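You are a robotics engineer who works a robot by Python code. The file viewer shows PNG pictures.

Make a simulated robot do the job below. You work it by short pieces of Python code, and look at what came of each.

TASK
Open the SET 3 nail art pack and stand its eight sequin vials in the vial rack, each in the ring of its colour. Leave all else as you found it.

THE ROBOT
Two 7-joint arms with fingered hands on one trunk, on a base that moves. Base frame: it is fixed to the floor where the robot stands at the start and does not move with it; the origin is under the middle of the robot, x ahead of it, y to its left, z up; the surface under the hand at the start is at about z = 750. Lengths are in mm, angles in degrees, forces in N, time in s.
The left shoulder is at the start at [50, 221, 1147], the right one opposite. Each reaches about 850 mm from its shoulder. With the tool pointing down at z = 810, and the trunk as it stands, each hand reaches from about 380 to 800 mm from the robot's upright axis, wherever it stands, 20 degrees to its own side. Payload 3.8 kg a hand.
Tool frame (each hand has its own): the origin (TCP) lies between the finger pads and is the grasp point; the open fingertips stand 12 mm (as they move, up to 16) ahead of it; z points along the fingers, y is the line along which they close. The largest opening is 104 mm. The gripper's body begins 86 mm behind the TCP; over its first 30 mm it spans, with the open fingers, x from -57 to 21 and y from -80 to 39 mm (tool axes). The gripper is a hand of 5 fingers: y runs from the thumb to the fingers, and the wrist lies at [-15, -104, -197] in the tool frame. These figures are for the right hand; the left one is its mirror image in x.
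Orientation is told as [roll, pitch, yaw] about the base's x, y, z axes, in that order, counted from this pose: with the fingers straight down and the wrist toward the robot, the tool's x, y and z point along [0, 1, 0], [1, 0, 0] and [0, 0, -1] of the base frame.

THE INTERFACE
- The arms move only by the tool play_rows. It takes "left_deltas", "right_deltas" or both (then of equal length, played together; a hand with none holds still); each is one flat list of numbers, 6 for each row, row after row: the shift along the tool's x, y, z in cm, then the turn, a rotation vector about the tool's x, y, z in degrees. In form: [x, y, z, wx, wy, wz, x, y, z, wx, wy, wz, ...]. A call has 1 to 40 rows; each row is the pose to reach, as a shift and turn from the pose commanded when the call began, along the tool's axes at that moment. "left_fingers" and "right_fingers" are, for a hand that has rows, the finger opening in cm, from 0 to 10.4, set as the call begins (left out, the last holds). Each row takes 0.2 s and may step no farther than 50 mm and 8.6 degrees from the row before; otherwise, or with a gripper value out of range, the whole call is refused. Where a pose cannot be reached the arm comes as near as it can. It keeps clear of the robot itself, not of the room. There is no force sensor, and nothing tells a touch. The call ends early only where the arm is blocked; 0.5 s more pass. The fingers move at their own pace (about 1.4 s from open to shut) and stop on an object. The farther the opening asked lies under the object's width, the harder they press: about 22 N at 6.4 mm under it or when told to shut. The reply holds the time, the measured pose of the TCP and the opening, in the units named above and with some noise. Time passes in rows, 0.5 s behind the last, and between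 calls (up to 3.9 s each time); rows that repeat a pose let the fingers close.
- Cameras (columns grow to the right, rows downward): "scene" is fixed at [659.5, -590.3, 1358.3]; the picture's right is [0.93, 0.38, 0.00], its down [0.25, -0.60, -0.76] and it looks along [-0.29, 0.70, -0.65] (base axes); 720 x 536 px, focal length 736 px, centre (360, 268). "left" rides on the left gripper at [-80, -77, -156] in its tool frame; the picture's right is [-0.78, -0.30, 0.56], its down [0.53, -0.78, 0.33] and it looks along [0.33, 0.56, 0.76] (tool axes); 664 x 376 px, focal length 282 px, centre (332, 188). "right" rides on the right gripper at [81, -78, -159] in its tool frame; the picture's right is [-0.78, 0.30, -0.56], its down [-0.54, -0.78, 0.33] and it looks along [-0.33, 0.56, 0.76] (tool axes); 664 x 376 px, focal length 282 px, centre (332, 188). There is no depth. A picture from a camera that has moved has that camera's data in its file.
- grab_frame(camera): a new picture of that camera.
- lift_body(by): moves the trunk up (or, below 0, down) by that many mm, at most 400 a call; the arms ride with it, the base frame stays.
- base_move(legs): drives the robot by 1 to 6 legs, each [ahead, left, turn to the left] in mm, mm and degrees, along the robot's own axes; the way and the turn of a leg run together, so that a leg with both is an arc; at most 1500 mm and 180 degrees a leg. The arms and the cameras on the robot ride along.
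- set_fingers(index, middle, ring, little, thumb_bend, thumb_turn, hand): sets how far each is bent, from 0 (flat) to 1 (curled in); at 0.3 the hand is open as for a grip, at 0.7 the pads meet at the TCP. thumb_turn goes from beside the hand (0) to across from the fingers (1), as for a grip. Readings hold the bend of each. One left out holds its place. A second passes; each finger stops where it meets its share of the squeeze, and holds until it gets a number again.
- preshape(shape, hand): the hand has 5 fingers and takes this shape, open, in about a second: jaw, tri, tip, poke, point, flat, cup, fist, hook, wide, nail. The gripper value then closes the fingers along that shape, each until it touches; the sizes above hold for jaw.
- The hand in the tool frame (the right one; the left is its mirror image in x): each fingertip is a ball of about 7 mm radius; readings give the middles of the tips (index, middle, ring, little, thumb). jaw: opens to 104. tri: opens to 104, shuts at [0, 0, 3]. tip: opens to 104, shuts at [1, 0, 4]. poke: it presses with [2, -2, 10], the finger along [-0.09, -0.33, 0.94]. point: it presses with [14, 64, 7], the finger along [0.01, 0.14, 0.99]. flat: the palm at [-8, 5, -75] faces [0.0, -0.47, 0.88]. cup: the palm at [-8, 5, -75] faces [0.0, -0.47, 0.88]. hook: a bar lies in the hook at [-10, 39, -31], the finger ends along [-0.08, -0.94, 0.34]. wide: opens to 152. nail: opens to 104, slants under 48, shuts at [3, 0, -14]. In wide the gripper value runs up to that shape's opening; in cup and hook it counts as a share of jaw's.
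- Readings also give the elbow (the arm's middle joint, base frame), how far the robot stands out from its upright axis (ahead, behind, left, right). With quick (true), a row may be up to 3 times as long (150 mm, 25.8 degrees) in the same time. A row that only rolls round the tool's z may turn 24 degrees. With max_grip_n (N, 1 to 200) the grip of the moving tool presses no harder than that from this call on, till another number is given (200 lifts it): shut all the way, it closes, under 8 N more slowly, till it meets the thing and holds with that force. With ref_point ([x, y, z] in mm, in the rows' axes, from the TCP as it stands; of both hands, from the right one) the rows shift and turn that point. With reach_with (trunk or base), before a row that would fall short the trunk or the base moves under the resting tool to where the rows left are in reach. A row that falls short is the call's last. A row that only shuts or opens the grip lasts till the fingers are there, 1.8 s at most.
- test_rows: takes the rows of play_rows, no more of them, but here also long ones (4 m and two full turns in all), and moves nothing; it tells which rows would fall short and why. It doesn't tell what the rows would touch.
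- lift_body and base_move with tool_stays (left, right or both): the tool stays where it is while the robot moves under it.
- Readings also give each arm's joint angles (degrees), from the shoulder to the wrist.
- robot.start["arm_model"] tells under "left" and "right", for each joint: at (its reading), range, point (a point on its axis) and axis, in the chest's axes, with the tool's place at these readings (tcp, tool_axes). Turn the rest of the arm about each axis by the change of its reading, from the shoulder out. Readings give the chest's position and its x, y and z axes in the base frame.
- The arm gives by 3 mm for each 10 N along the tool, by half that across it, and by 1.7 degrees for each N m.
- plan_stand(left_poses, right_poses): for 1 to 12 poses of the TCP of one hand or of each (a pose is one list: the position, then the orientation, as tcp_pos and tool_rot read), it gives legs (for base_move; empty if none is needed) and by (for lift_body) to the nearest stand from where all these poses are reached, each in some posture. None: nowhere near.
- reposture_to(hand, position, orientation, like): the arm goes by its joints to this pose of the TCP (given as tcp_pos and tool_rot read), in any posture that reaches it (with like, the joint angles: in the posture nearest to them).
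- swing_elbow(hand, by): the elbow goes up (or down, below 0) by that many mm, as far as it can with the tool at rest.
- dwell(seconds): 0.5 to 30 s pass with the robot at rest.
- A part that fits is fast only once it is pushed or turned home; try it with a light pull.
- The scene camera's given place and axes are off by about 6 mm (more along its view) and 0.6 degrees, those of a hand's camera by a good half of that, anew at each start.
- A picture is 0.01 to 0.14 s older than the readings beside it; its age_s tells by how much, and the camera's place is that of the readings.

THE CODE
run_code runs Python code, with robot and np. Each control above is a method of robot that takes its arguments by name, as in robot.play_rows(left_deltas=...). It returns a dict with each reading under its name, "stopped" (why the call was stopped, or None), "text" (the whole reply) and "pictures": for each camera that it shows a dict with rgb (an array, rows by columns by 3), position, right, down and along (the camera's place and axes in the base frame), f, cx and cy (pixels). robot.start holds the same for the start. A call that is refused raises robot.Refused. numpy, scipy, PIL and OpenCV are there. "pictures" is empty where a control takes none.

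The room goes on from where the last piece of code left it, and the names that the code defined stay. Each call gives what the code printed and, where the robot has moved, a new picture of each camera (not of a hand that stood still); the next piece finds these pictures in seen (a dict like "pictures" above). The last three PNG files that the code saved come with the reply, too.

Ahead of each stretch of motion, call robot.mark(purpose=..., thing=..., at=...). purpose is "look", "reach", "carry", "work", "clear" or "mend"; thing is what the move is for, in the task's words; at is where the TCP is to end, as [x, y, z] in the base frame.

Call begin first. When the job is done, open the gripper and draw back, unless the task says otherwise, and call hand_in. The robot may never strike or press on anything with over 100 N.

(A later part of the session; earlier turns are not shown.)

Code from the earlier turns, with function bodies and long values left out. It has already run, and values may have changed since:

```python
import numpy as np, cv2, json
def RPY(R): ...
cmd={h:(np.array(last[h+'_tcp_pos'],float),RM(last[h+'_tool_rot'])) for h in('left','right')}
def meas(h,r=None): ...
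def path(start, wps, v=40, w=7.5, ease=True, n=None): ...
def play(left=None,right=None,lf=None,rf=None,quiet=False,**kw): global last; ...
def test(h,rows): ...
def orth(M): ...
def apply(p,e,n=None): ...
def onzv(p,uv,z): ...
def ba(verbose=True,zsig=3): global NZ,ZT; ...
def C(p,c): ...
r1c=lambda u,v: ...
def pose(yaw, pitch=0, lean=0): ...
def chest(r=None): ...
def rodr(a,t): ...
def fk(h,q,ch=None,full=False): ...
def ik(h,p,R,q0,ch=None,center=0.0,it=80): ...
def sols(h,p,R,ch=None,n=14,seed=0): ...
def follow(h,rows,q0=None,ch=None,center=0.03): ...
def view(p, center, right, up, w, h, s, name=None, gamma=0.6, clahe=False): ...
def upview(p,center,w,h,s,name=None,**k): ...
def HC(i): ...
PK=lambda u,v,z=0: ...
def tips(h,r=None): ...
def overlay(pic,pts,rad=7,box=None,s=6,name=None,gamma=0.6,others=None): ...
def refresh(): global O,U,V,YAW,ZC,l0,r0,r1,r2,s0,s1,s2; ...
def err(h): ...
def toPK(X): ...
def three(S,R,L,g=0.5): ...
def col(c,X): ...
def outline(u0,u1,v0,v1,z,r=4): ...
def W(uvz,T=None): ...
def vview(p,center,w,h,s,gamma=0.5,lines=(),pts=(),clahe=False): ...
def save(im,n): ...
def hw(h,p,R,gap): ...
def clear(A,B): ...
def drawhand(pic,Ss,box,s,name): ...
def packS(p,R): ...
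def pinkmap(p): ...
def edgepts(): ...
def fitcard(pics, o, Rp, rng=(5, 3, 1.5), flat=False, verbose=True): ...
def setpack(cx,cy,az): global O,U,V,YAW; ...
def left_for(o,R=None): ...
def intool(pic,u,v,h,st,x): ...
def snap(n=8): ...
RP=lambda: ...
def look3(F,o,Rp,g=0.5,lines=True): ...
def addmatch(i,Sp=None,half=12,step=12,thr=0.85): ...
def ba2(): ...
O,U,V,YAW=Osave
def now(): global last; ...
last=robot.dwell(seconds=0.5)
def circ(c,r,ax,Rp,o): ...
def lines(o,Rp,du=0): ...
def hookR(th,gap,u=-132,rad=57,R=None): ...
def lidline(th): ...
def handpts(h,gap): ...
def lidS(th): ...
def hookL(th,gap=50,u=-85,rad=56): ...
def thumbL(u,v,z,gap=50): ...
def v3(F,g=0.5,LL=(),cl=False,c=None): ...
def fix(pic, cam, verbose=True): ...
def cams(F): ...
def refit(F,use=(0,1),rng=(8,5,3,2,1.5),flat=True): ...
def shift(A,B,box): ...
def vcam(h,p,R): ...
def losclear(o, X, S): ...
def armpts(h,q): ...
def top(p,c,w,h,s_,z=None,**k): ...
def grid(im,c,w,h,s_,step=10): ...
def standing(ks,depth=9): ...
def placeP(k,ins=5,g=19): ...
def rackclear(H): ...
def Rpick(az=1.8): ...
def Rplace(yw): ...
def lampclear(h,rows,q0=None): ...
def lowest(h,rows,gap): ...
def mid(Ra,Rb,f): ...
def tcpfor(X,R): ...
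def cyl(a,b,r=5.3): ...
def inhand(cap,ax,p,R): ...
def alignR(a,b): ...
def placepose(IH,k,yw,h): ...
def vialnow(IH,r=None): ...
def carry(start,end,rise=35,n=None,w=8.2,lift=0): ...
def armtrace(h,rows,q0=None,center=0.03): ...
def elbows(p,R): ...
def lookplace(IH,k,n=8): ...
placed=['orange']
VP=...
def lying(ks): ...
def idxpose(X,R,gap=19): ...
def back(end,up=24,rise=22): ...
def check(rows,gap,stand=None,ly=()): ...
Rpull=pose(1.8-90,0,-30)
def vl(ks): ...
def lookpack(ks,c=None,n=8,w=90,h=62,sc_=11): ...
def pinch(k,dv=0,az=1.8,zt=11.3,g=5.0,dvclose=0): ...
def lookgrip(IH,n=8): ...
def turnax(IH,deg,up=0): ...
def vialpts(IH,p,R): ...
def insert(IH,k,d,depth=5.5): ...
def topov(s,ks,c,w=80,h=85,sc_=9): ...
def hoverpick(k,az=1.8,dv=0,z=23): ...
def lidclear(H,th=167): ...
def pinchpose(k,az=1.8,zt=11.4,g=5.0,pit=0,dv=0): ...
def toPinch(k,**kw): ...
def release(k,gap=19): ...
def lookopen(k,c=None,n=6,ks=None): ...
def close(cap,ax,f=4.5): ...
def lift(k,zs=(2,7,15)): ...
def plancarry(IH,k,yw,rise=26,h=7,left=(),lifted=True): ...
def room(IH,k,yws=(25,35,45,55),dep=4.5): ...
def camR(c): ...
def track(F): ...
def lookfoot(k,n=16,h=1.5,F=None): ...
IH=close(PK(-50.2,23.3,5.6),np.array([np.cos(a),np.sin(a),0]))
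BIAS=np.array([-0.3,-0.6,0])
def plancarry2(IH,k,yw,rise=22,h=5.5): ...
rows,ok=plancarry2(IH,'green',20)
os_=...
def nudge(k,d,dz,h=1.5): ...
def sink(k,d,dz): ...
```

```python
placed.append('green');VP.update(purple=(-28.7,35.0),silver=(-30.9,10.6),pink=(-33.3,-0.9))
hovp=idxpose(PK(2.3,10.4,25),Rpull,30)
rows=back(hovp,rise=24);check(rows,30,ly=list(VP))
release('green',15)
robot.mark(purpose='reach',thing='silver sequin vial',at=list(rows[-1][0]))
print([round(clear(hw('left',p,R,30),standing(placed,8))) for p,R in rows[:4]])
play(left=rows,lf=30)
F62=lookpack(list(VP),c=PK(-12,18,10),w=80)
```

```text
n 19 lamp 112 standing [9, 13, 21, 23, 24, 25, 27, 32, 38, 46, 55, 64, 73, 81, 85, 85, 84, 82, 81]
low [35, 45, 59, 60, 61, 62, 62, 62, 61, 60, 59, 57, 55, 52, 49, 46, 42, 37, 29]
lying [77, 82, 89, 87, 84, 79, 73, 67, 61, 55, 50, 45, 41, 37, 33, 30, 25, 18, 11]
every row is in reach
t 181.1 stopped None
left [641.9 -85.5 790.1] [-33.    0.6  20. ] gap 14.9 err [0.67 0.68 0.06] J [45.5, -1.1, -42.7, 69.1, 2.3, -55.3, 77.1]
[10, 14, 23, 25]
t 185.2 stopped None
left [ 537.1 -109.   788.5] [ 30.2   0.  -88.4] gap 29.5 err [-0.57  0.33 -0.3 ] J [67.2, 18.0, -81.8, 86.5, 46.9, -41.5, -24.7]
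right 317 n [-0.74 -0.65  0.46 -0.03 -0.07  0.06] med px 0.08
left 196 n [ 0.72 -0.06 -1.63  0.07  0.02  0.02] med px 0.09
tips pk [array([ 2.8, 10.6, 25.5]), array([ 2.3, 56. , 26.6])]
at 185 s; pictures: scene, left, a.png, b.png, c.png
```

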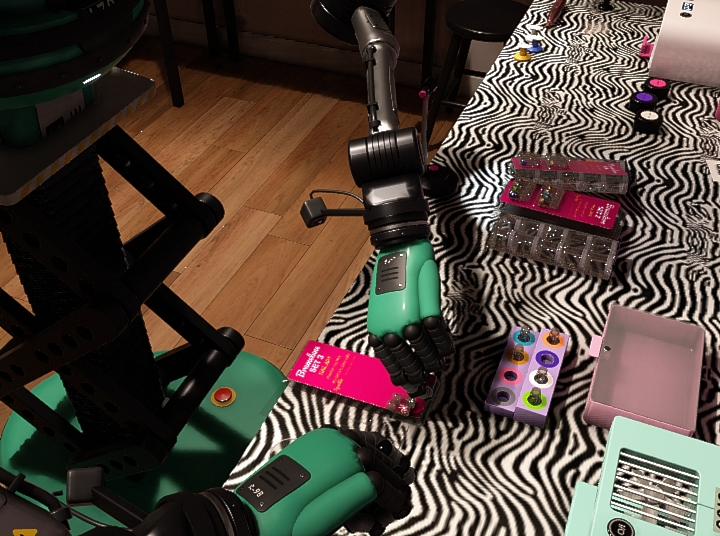

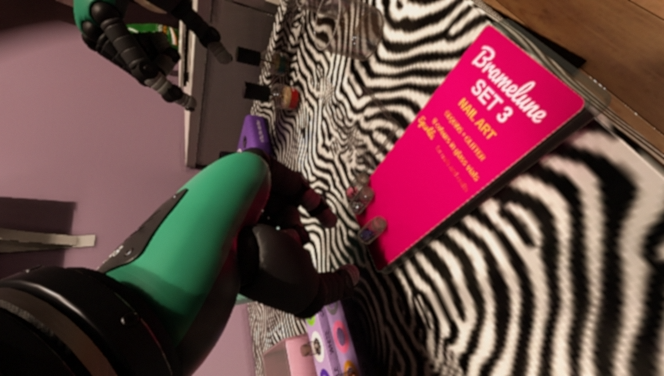

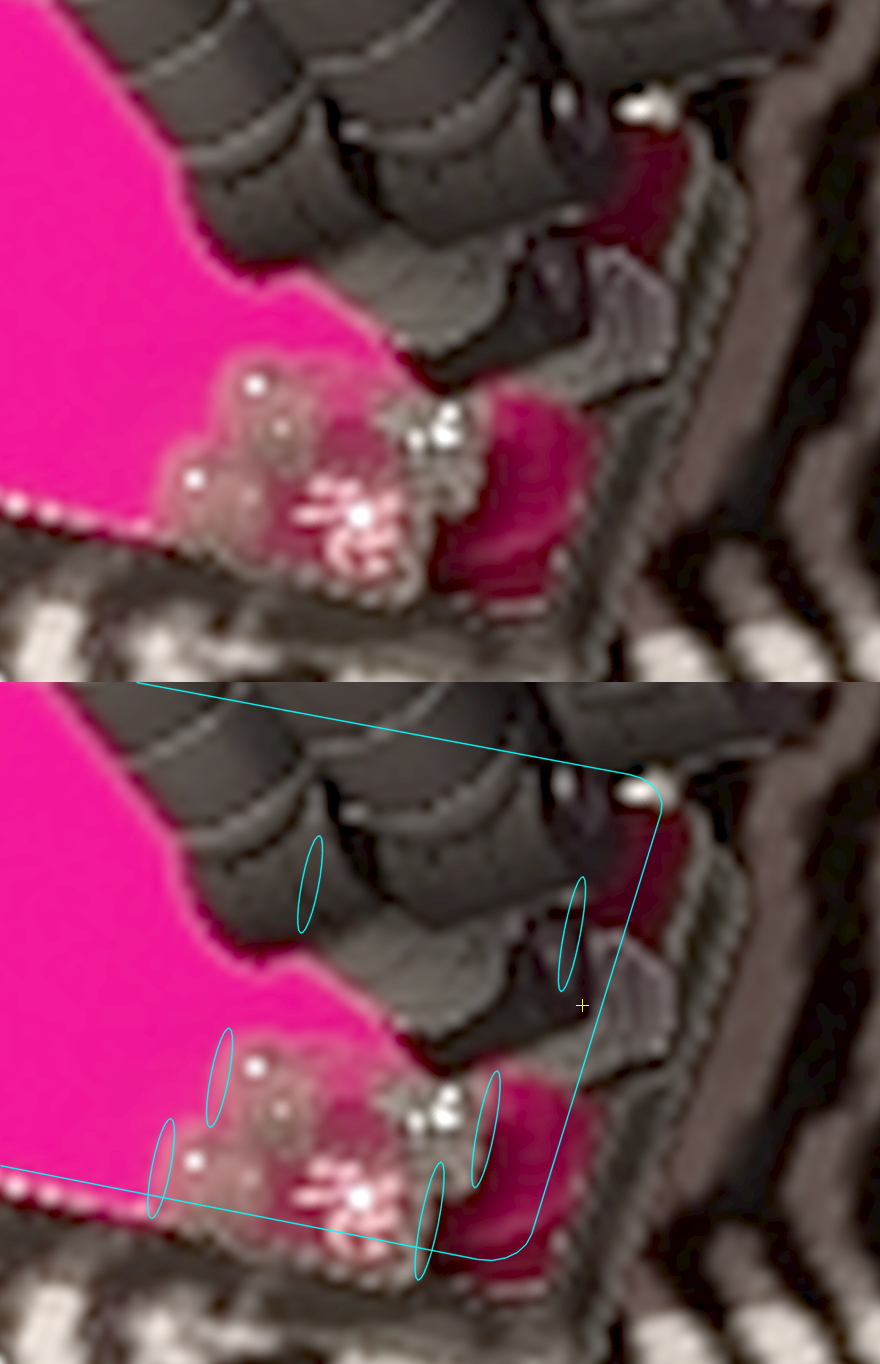

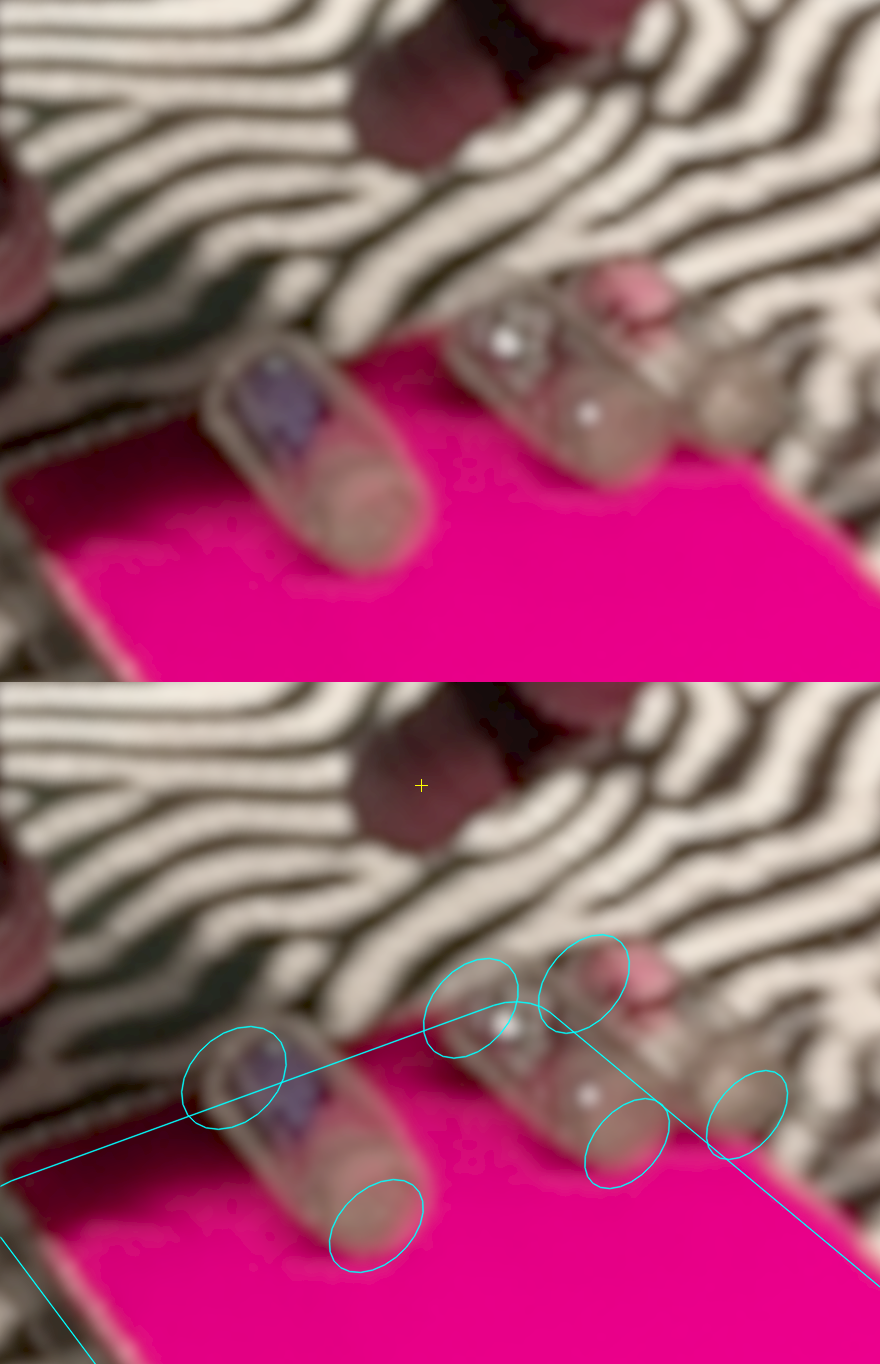

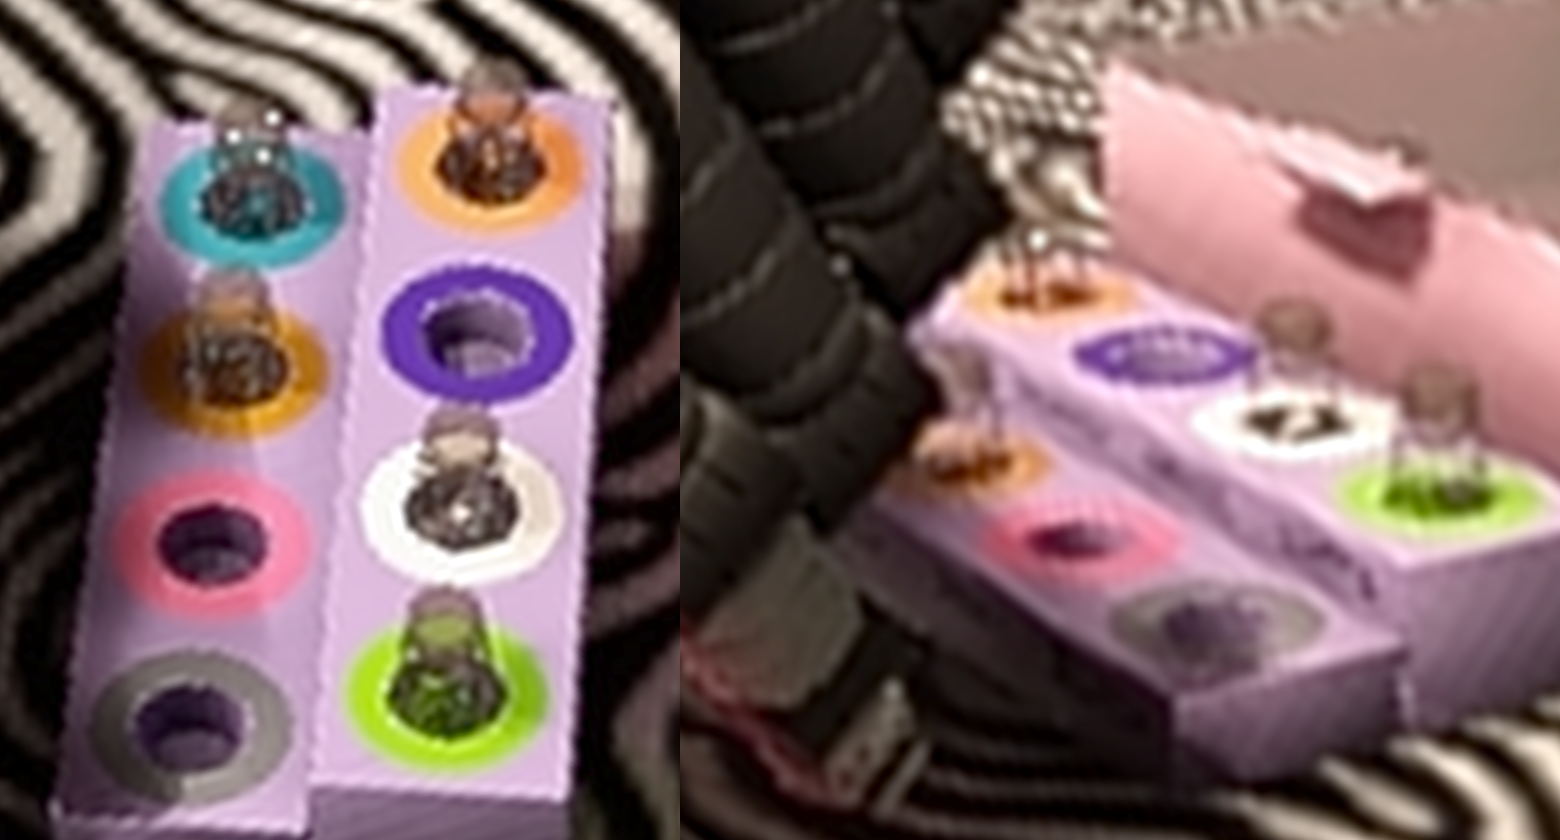

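```python
p0,R0c=cmd['left']
pull=[(p0+du*U+0.3*V+[0,0,-dz],R0c) for du,dz in((0,6),(-0.5,10),(-3,10.7),(-8,10.7),(-14,10.7),(-20,10.7),(-23.5,10.7))]
VP['silver']=(-51.6,10.8)
pg,R,cap,ax=pinchpose('silver',az=1.5,g=6.5,zt=10.9)
pe=pull[-1][0]
off=[(pe+0.5*U+[0,0,4.5],R0c)]+path((pe+0.5*U+[0,0,10],R0c),[(pg+[0,0,12],R)],w=7.5)
check(pull+off,30,ly=[k for k in VP if k!='silver']);print([round(clear(hw('left',p,R_,g),lying(list(VP))),1) for (p,R_),g in zip(off,(27,22,18,15,15,15))])
robot.mark(purpose='work',thing='silver sequin vial',at=list(pe))
play(left=pull)
robot.mark(purpose='reach',thing='silver sequin vial',at=list(off[-1][0]))
play(left=off,lf=17)
F63=lookopen('silver',ks=list(VP),c=PK(-40,12,8))
```

```text
n 13 lamp 112 standing [80, 81, 83, 87, 92, 97, 100, 100, 104, 112, 120, 128, 132]
low [23, 19, 18, 18, 18, 18, 18, 23, 28, 27, 26, 25, 24]
lying [11, 7, 5, 4, 2, 2, 2, 5, 8, 6, 6, 9, 12]
every row is in reach
[np.float64(5.0), np.float64(7.8), np.float64(5.5), np.float64(5.3), np.float64(7.2), np.float64(8.7)]
t 186.9 stopped None
left [ 514.2 -109.1  780.1] [ 30.2  -0.1 -88.3] gap 29.5 err [0.03 0.67 2.  ] J [64.4, 19.5, -81.9, 90.8, 41.7, -42.5, -20.6]
t 188.5 stopped None
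left [ 491.  -132.   782.4] [ 56.9  -0.3 -88.2] gap 17.1 err [ 1.88 -0.01 -0.23] J [50.2, 18.2, -83.1, 98.8, -10.3, -43.7, -4.4]
right 359 n [-0.71 -0.6   0.44 -0.02 -0.05  0.08] med px 0.06
left 36 n [ 0.11  0.02  0.43 -0.01  0.01  0.07] med px 0.15
tips [array([-43.7,  -3.6,  20.3]), array([-43.3,  26.9,  21.1])] [-0.7, 15.0, 3.2] [0.3, -15.5, 3.0]
at 189 s; pictures: scene, left, a.png, b.png, c.png
```

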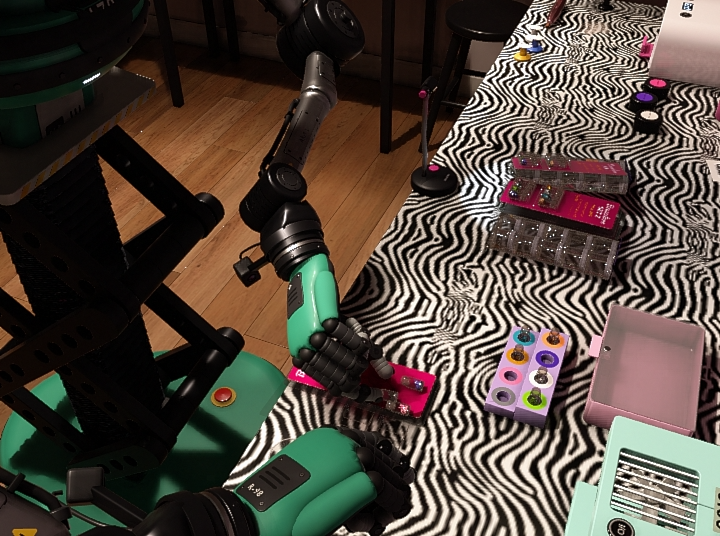

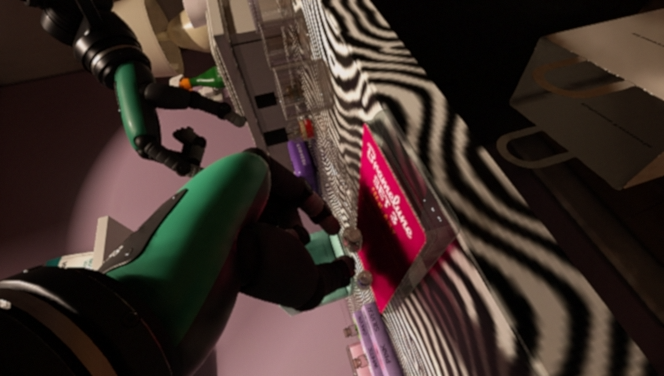

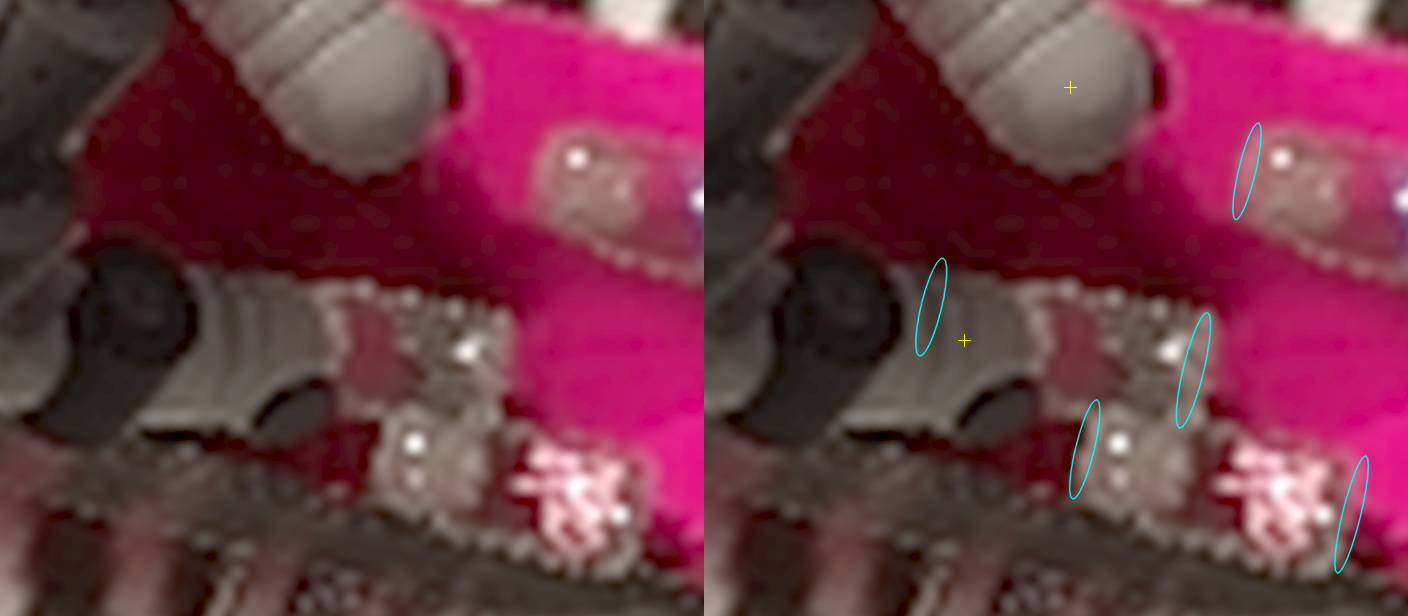

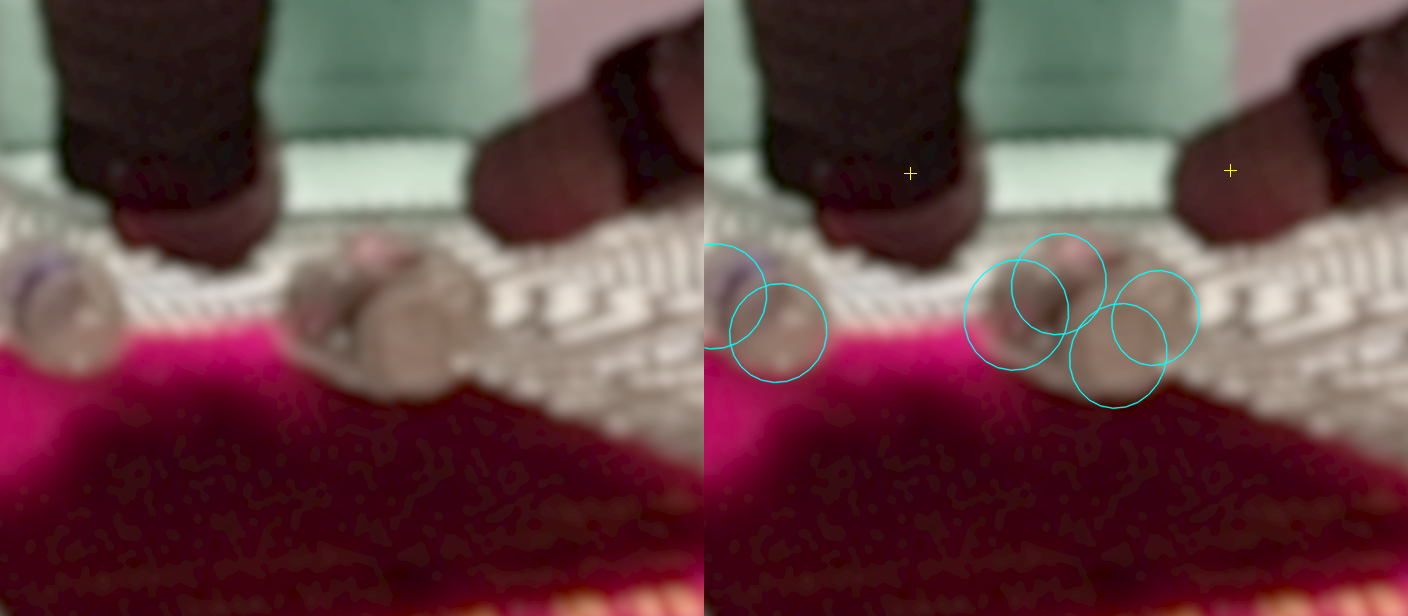

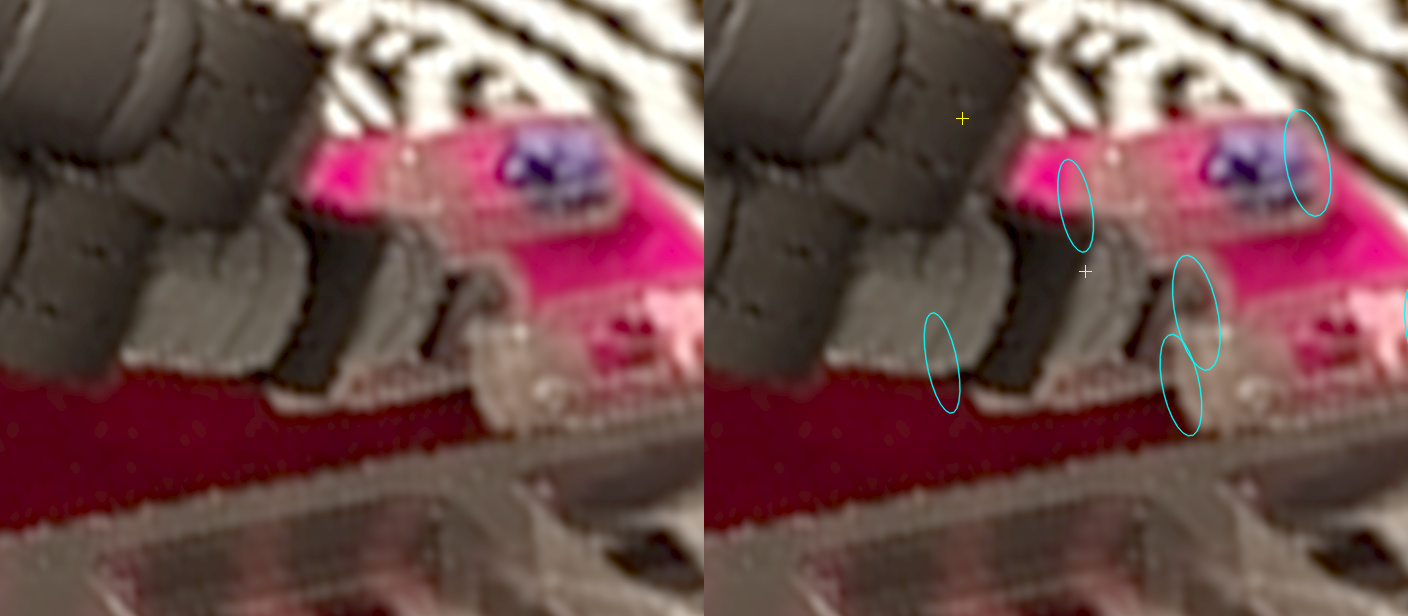

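```python
p0,R0c=cmd['left']
rows=[(p0+dv*V+[0,0,-dz],R0c) for dv,dz in((0.2,5),(0.9,8.4),(2.8,9.2),(4.6,9.9),(5.0,11.5))]
robot.mark(purpose='reach',thing='silver sequin vial',at=list(rows[-1][0]))
play(left=rows)
VP['silver']=(-49.6,15.5)
F64=lookopen('silver',ks=['silver','pink'])
```

```text
t 189.9 stopped None
left [ 489.9 -127.   771.7] [ 56.9  -0.2 -88.2] gap 17.3 err [ 0.93 -0.01  0.57] J [49.0, 18.8, -83.1, 98.1, -11.8, -42.4, -3.7]
right 361 n [-0.77 -0.65  0.42 -0.02 -0.05  0.08] med px 0.06
left 22 n [ 0.25  0.32 -0.22 -0.03 -0.05 -0.07] med px 0.22
tips [array([-44.6,   1.4,   9.6]), array([-44.4,  32.9,  10.5])] [-0.7, 15.0, 3.2] [0.3, -16.5, 2.8]
at 190 s; pictures: scene, left, a.png, b.png, c.png
```

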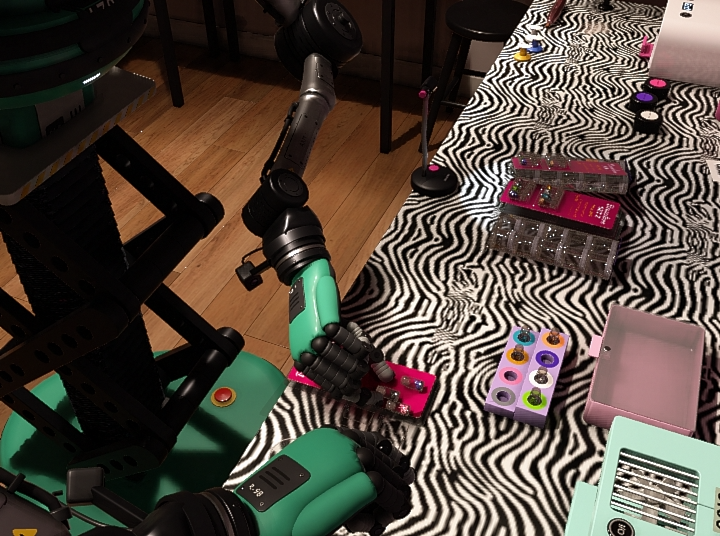

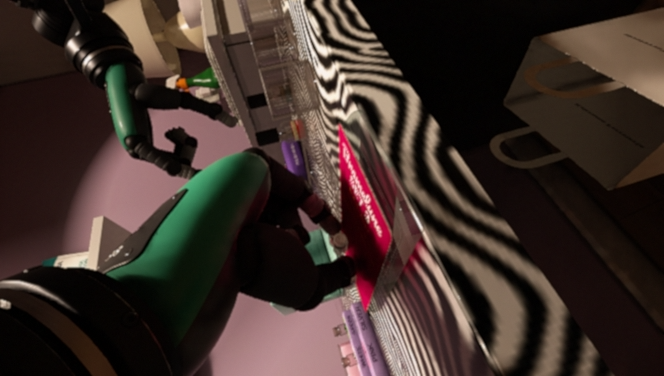

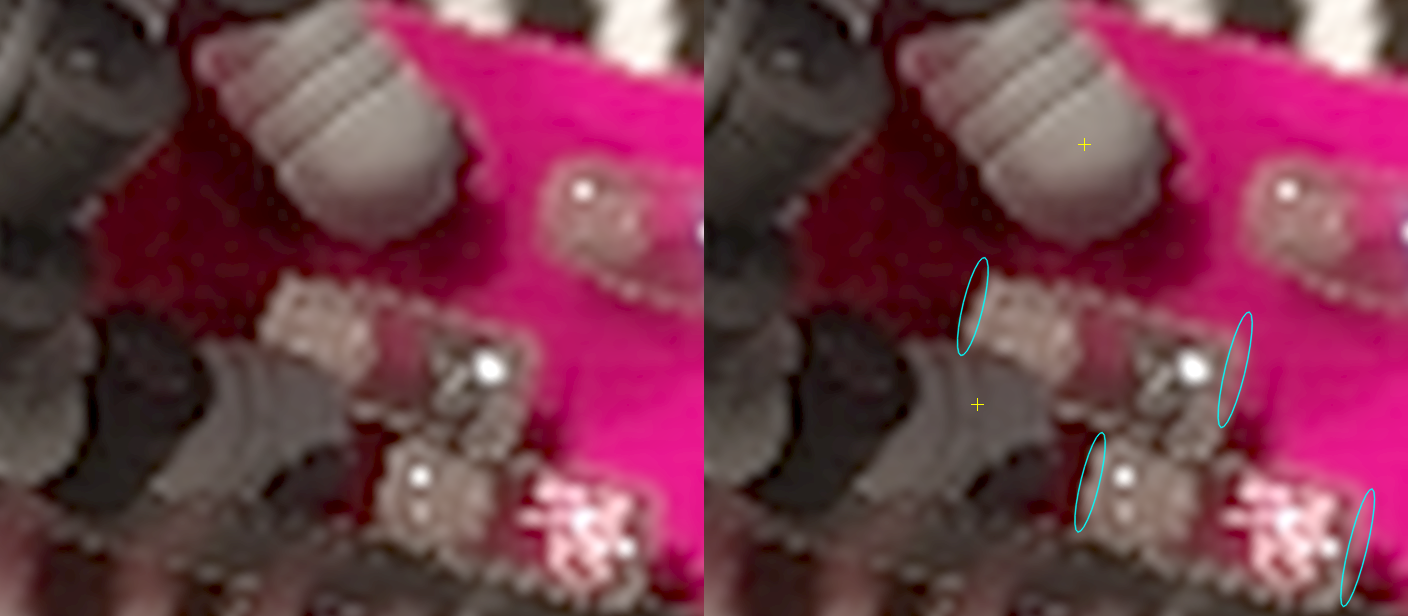

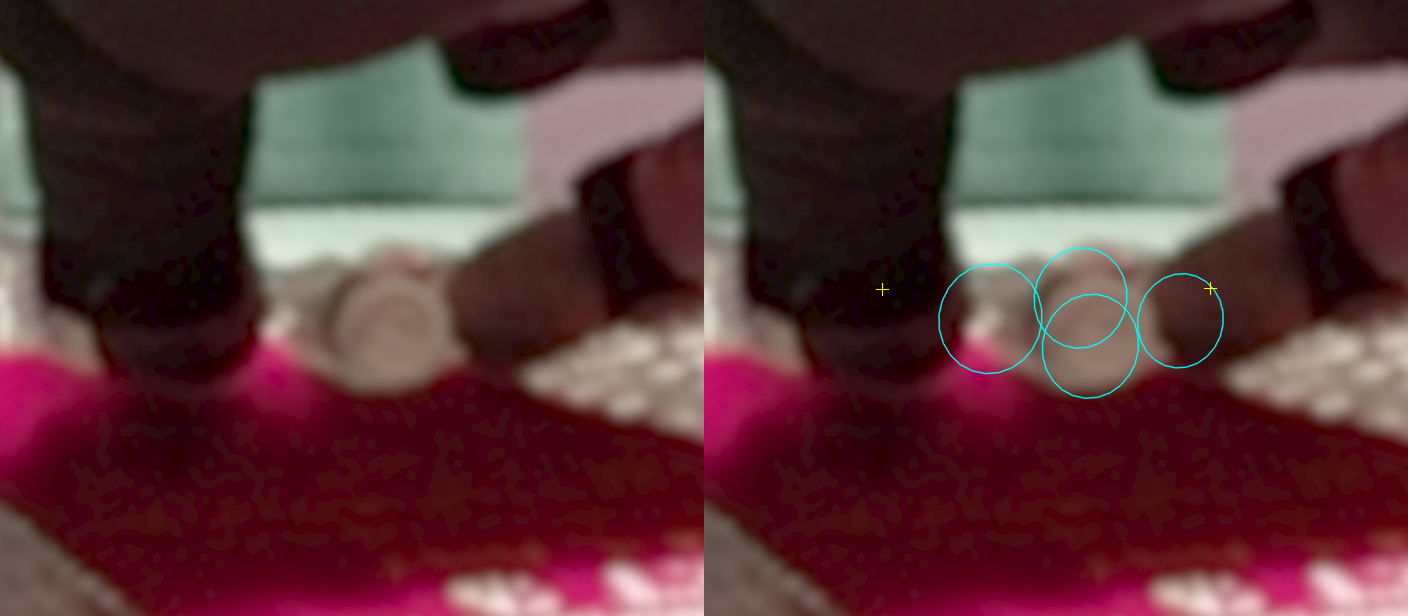

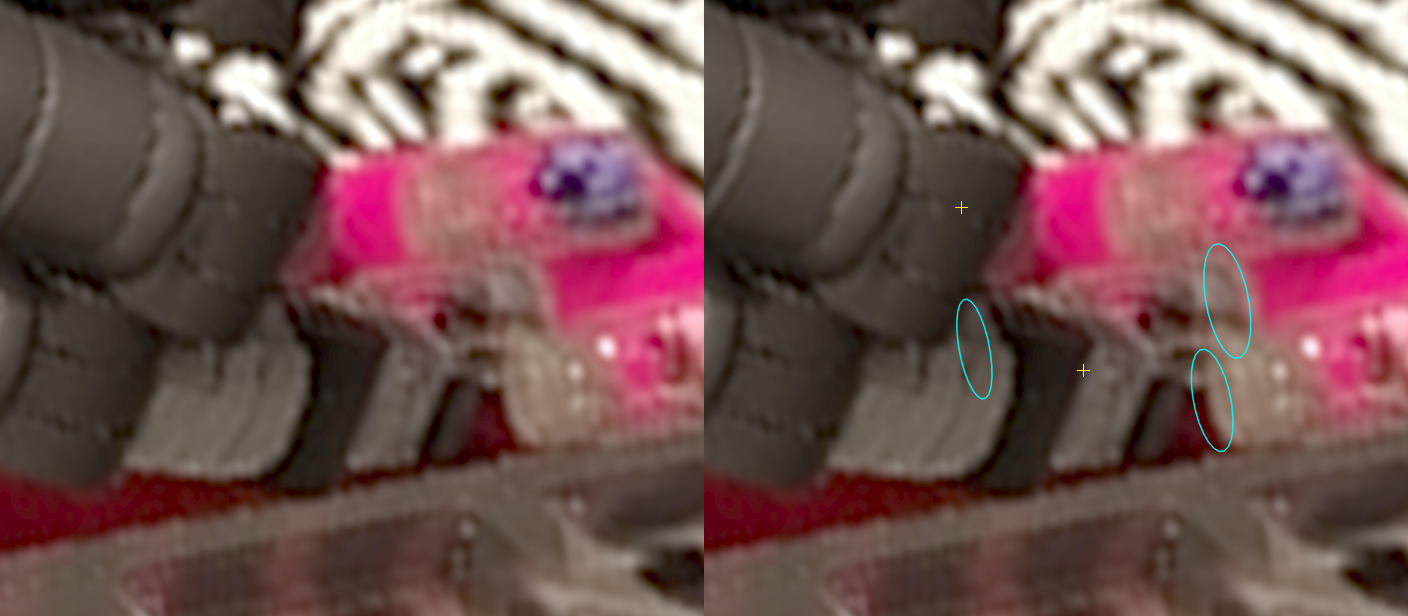

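```python
p0,R0c=cmd['left'];pq=(p0+1.0*U+[0,0,-0.5],R0c)
play(left=[pq]*4,lf=0,max_grip_n=4.5)
T=tips('left')[[0,4]];print([toPK(t).round(1) for t in T],np.linalg.norm(T[0]-T[1]))
a=np.radians(0.5);p,Rm=meas('left');IH=inhand(PK(-49.8,17,5.6),np.array([np.cos(a),np.sin(a),0]),p,Rm);ft=np.array(last['left_fingertips']);IH['cap'][1]=(ft[0,1]+ft[4,1])/2+0.45-6.5*IH['ax'][1];print(IH)
if 3<last['left_finger_gap']<11.5:
    lift('silver');F65=lookgrip(IH)
```

```text
t 191.1 stopped None
left [ 490.7 -126.4  772. ] [ 56.9  -0.3 -88.2] gap 2.9 err [0.73 0.56 1.37] J [49.0, 18.8, -83.0, 97.9, -11.8, -42.2, -3.7]
[array([-42.6,   7.1,   8.1]), array([-43.5,  28.1,  10.8])] 21.202122535255754
{'cap': array([-7.53, -0.3 ,  0.49]), 'ax': array([0.55, 0.02, 0.84])}
at 191 s; pictures: scene, left
```

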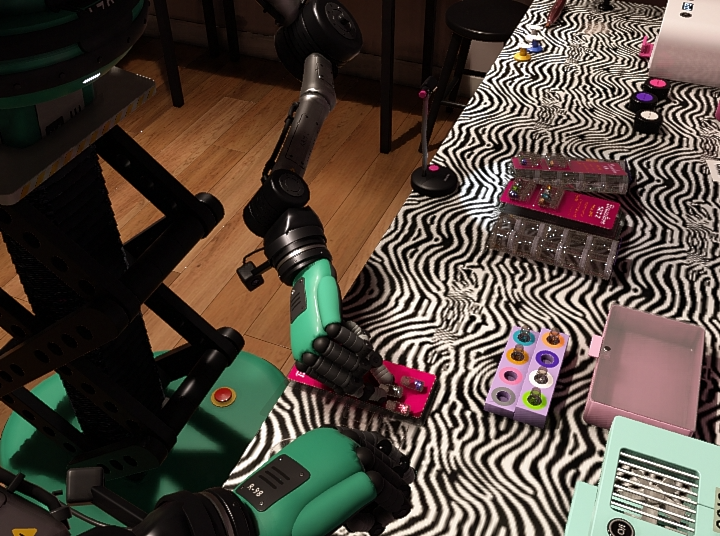

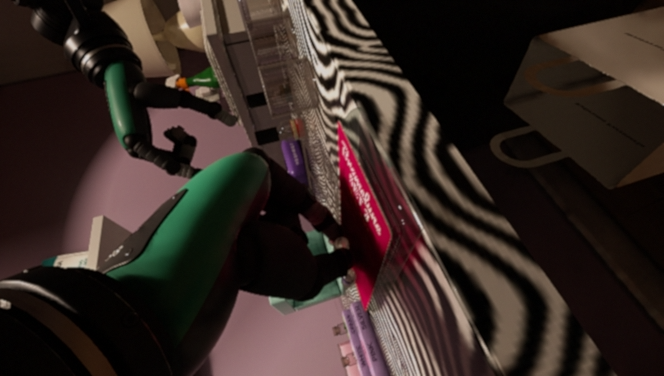

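```python
F65=lookgrip(IH)
```

```text
right 371 n [-0.7  -0.63  0.45 -0.02 -0.05  0.08] med px 0.06
left 15 n [ 0.33 -0.14 -0.95  0.03 -0.04 -0.03] med px 0.1
at 196 s; pictures: a.png, b.png, c.png
```

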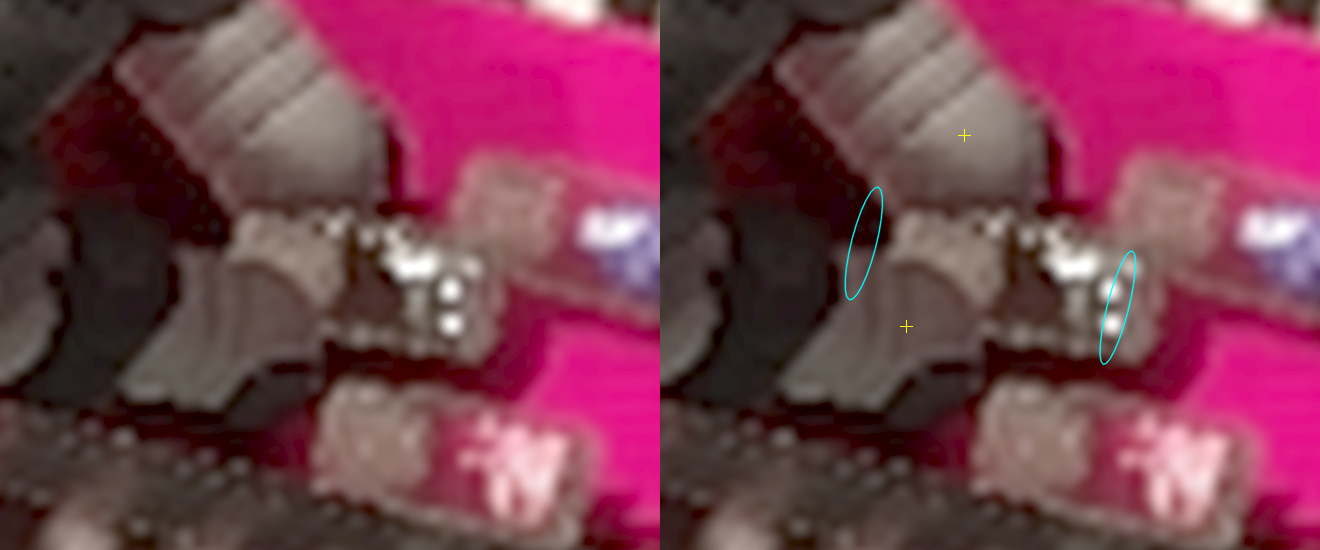

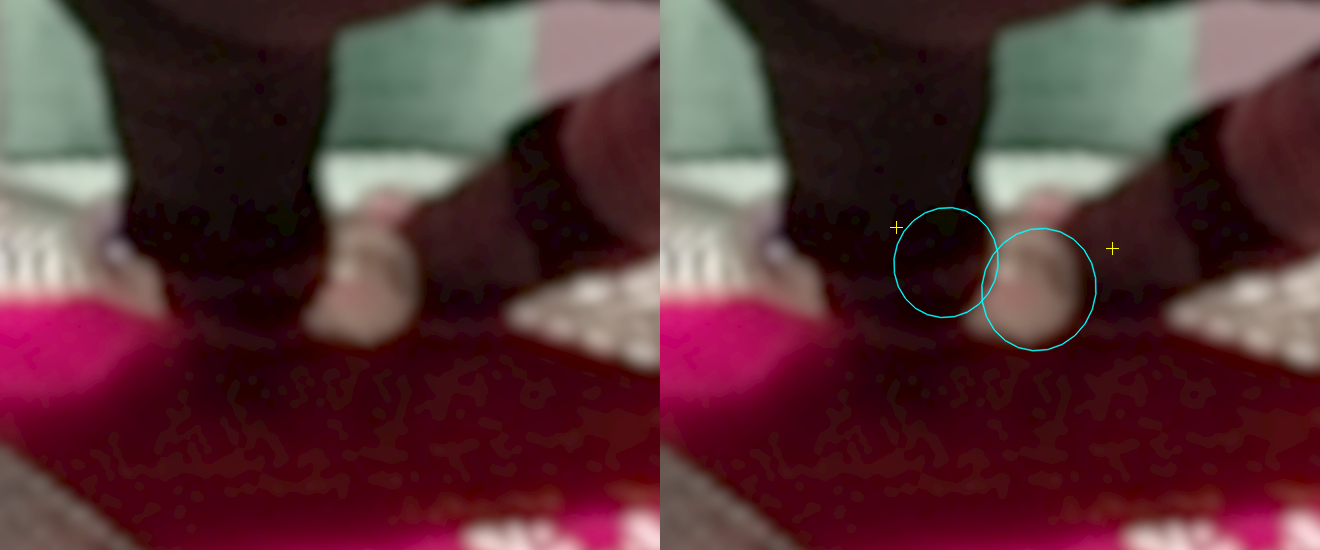

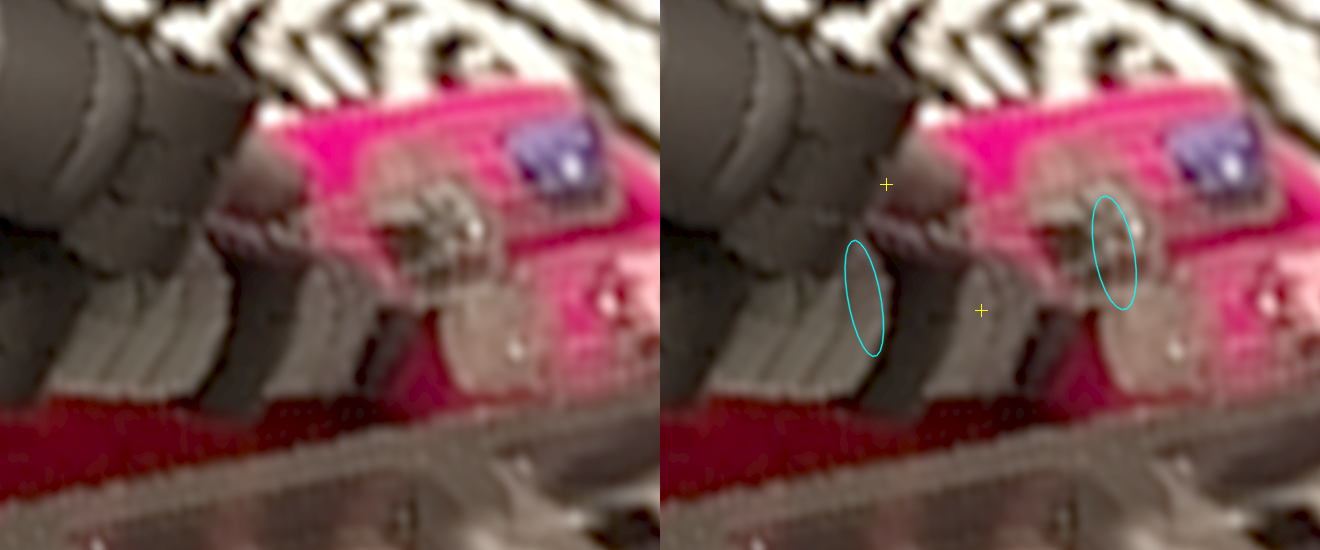

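```python
IH=turnax(IH,1.5,2);IH['cap']=IH['cap']+2.3*IH['ax']
lift('silver');F66=lookgrip(IH)
```

```text
t 197.1 stopped None
left [ 489.  -127.9  785.5] [ 56.9  -0.3 -88.2] gap 2.1 err [-0.97 -0.94 -0.13] J [50.2, 19.3, -82.8, 100.3, -9.6, -44.0, -4.9]
[-1.3, 9.0, 4.7] [0.3, -11.1, 2.9]
right 374 n [-0.73 -0.58  0.48 -0.02 -0.05  0.08] med px 0.06
left 38 n [-0.42  0.23  0.75  0.   -0.01  0.01] med px 0.1
at 197 s; pictures: scene, left, a.png, b.png, c.png
```

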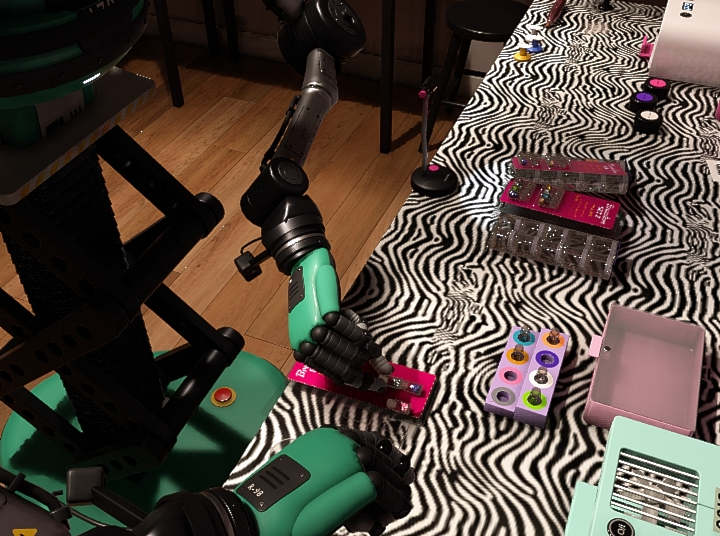

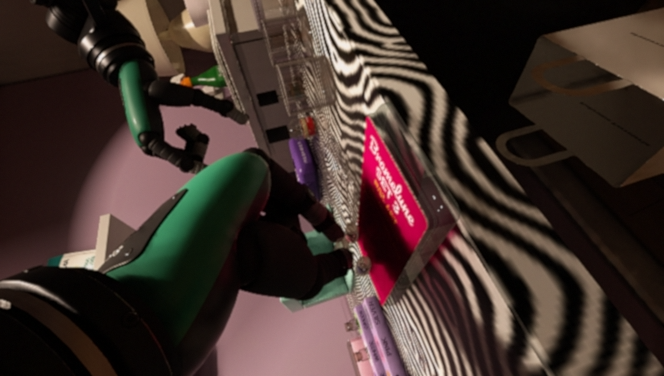

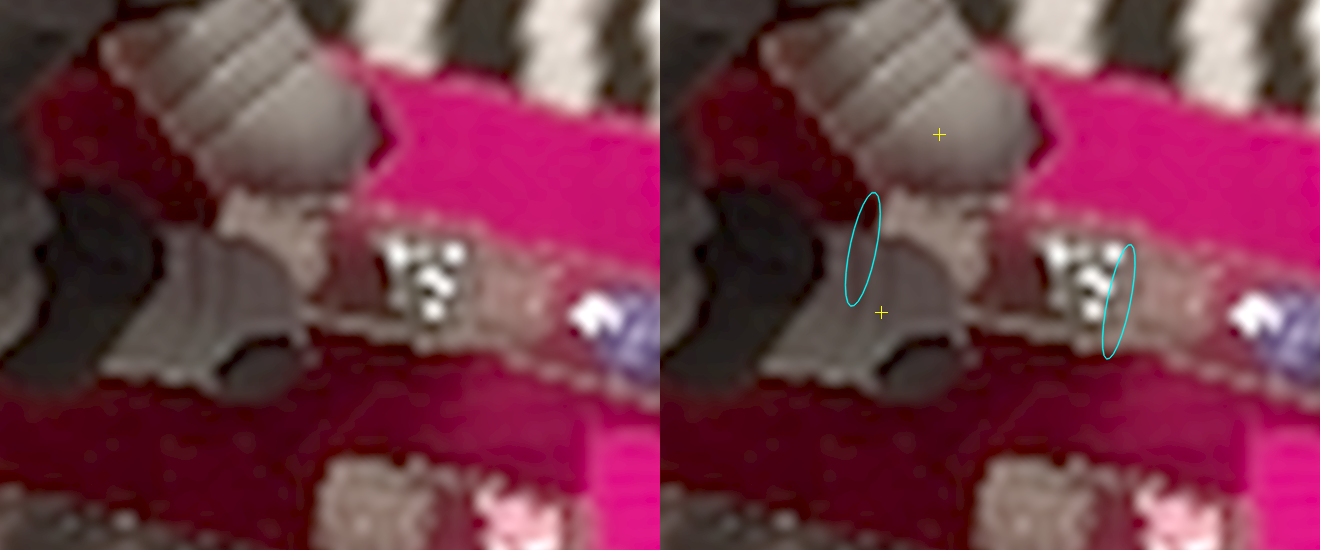

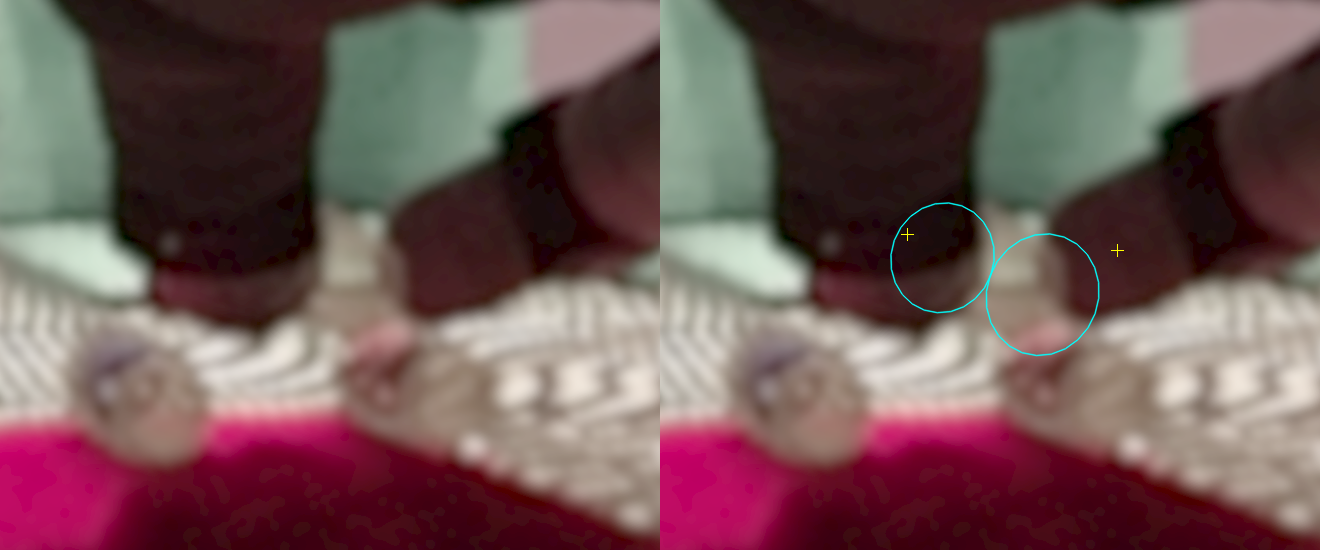

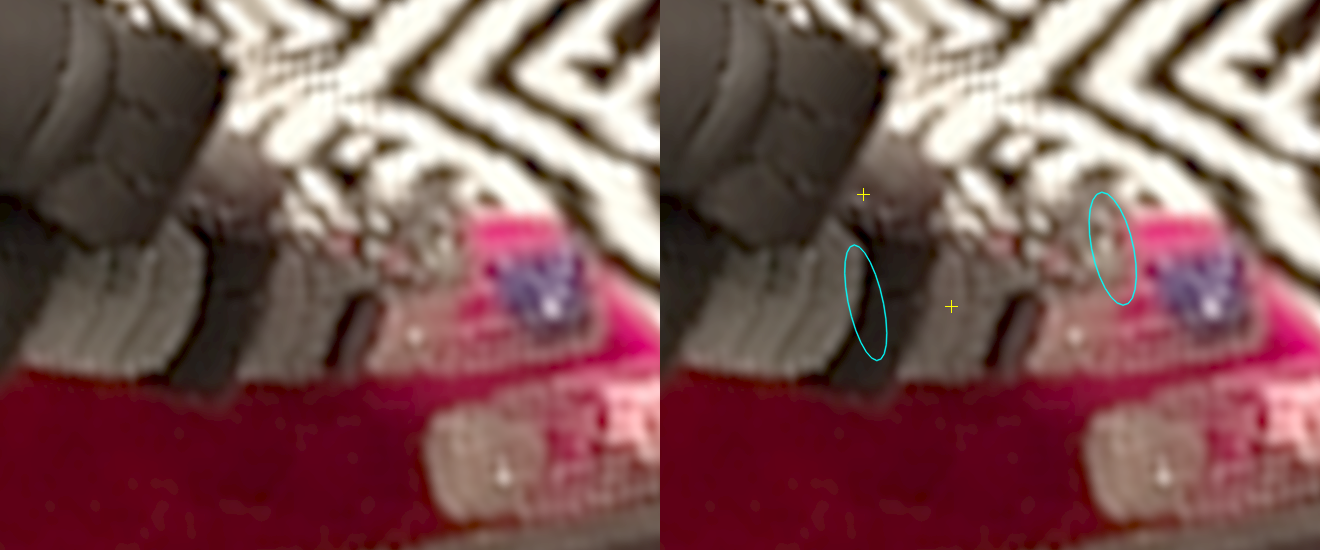

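```python
del VP['silver'];VP['purple']=(-28.7,30)
IH['cap']=IH['cap']+meas('left')[1].T@np.array([0.3,1.3,0.8])
room(IH,'silver',(35,42,50))
rows,ok=plancarry2(IH,'silver',44)
def tohover(k,rows):
    robot.mark(purpose='carry',thing=k+' sequin vial',at=list(rows[-1][0]))
    play(left=rows)
    F=lookplace(IH,k,14);os_.replace('a.png','b.png');lookfoot(k,h=5.5,F=F);return F
if ok: F67=tohover('silver',rows)
```

```text
silver 35 [(np.float64(4.0), np.float64(6.6)), (np.float64(1.4), np.float64(3.1))]
silver 42 [(np.float64(5.1), np.float64(8.3)), (np.float64(2.5), np.float64(5.0))]
silver 50 [(np.float64(6.4), np.float64(10.7)), (np.float64(4.0), np.float64(7.9))]
n 22 lamp 125 standing [135, 133, 130, 125, 117, 107, 97, 87, 77, 67, 57, 48, 40, 34, 28, 24, 21, 19, 18, 16, 13, 11]
low [32, 36, 38, 41, 43, 45, 47, 48, 50, 51, 51, 52, 52, 52, 52, 51, 50, 49, 47, 42, 36, 33]
lying [16, 20, 20, 21, 22, 24, 26, 28, 31, 36, 42, 46, 50, 55, 59, 62, 65, 66, 65, 62, 59, 57]
every row is in reach
vial-standing [125, 122, 118, 112, 105, 98, 89, 81, 72, 63, 55, 47, 39, 33, 27, 23, 21, 20, 20, 20, 20, 20]
vial-rack [31, 35, 37, 39, 41, 43, 44, 44, 45, 39, 34, 30, 28, 26, 25, 23, 20, 18, 16, 12, 6, 3]
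t 201.8 stopped None
left [609.5 -85.  791.6] [-35.1  -0.3  44. ] gap 2.5 err [ 0.74 -0.05 -1.23] J [45.5, -1.3, -55.6, 74.5, -14.0, -73.6, 113.5]
right 456 n [-0.72 -0.61  0.49 -0.02 -0.06  0.07] med px 0.06
left 254 n [ 0.16 -0.02 -0.15 -0.01 -0.07 -0.06] med px 0.07
cap [612.49 -90.21 792.86] bottom [612.52 -90.17 768.56] rel ring [ 0.47 -0.62  4.26] elbow [241.1, 191.6, 926.8]
at 202 s; pictures: scene, left, b.png, c.png, a.png
```

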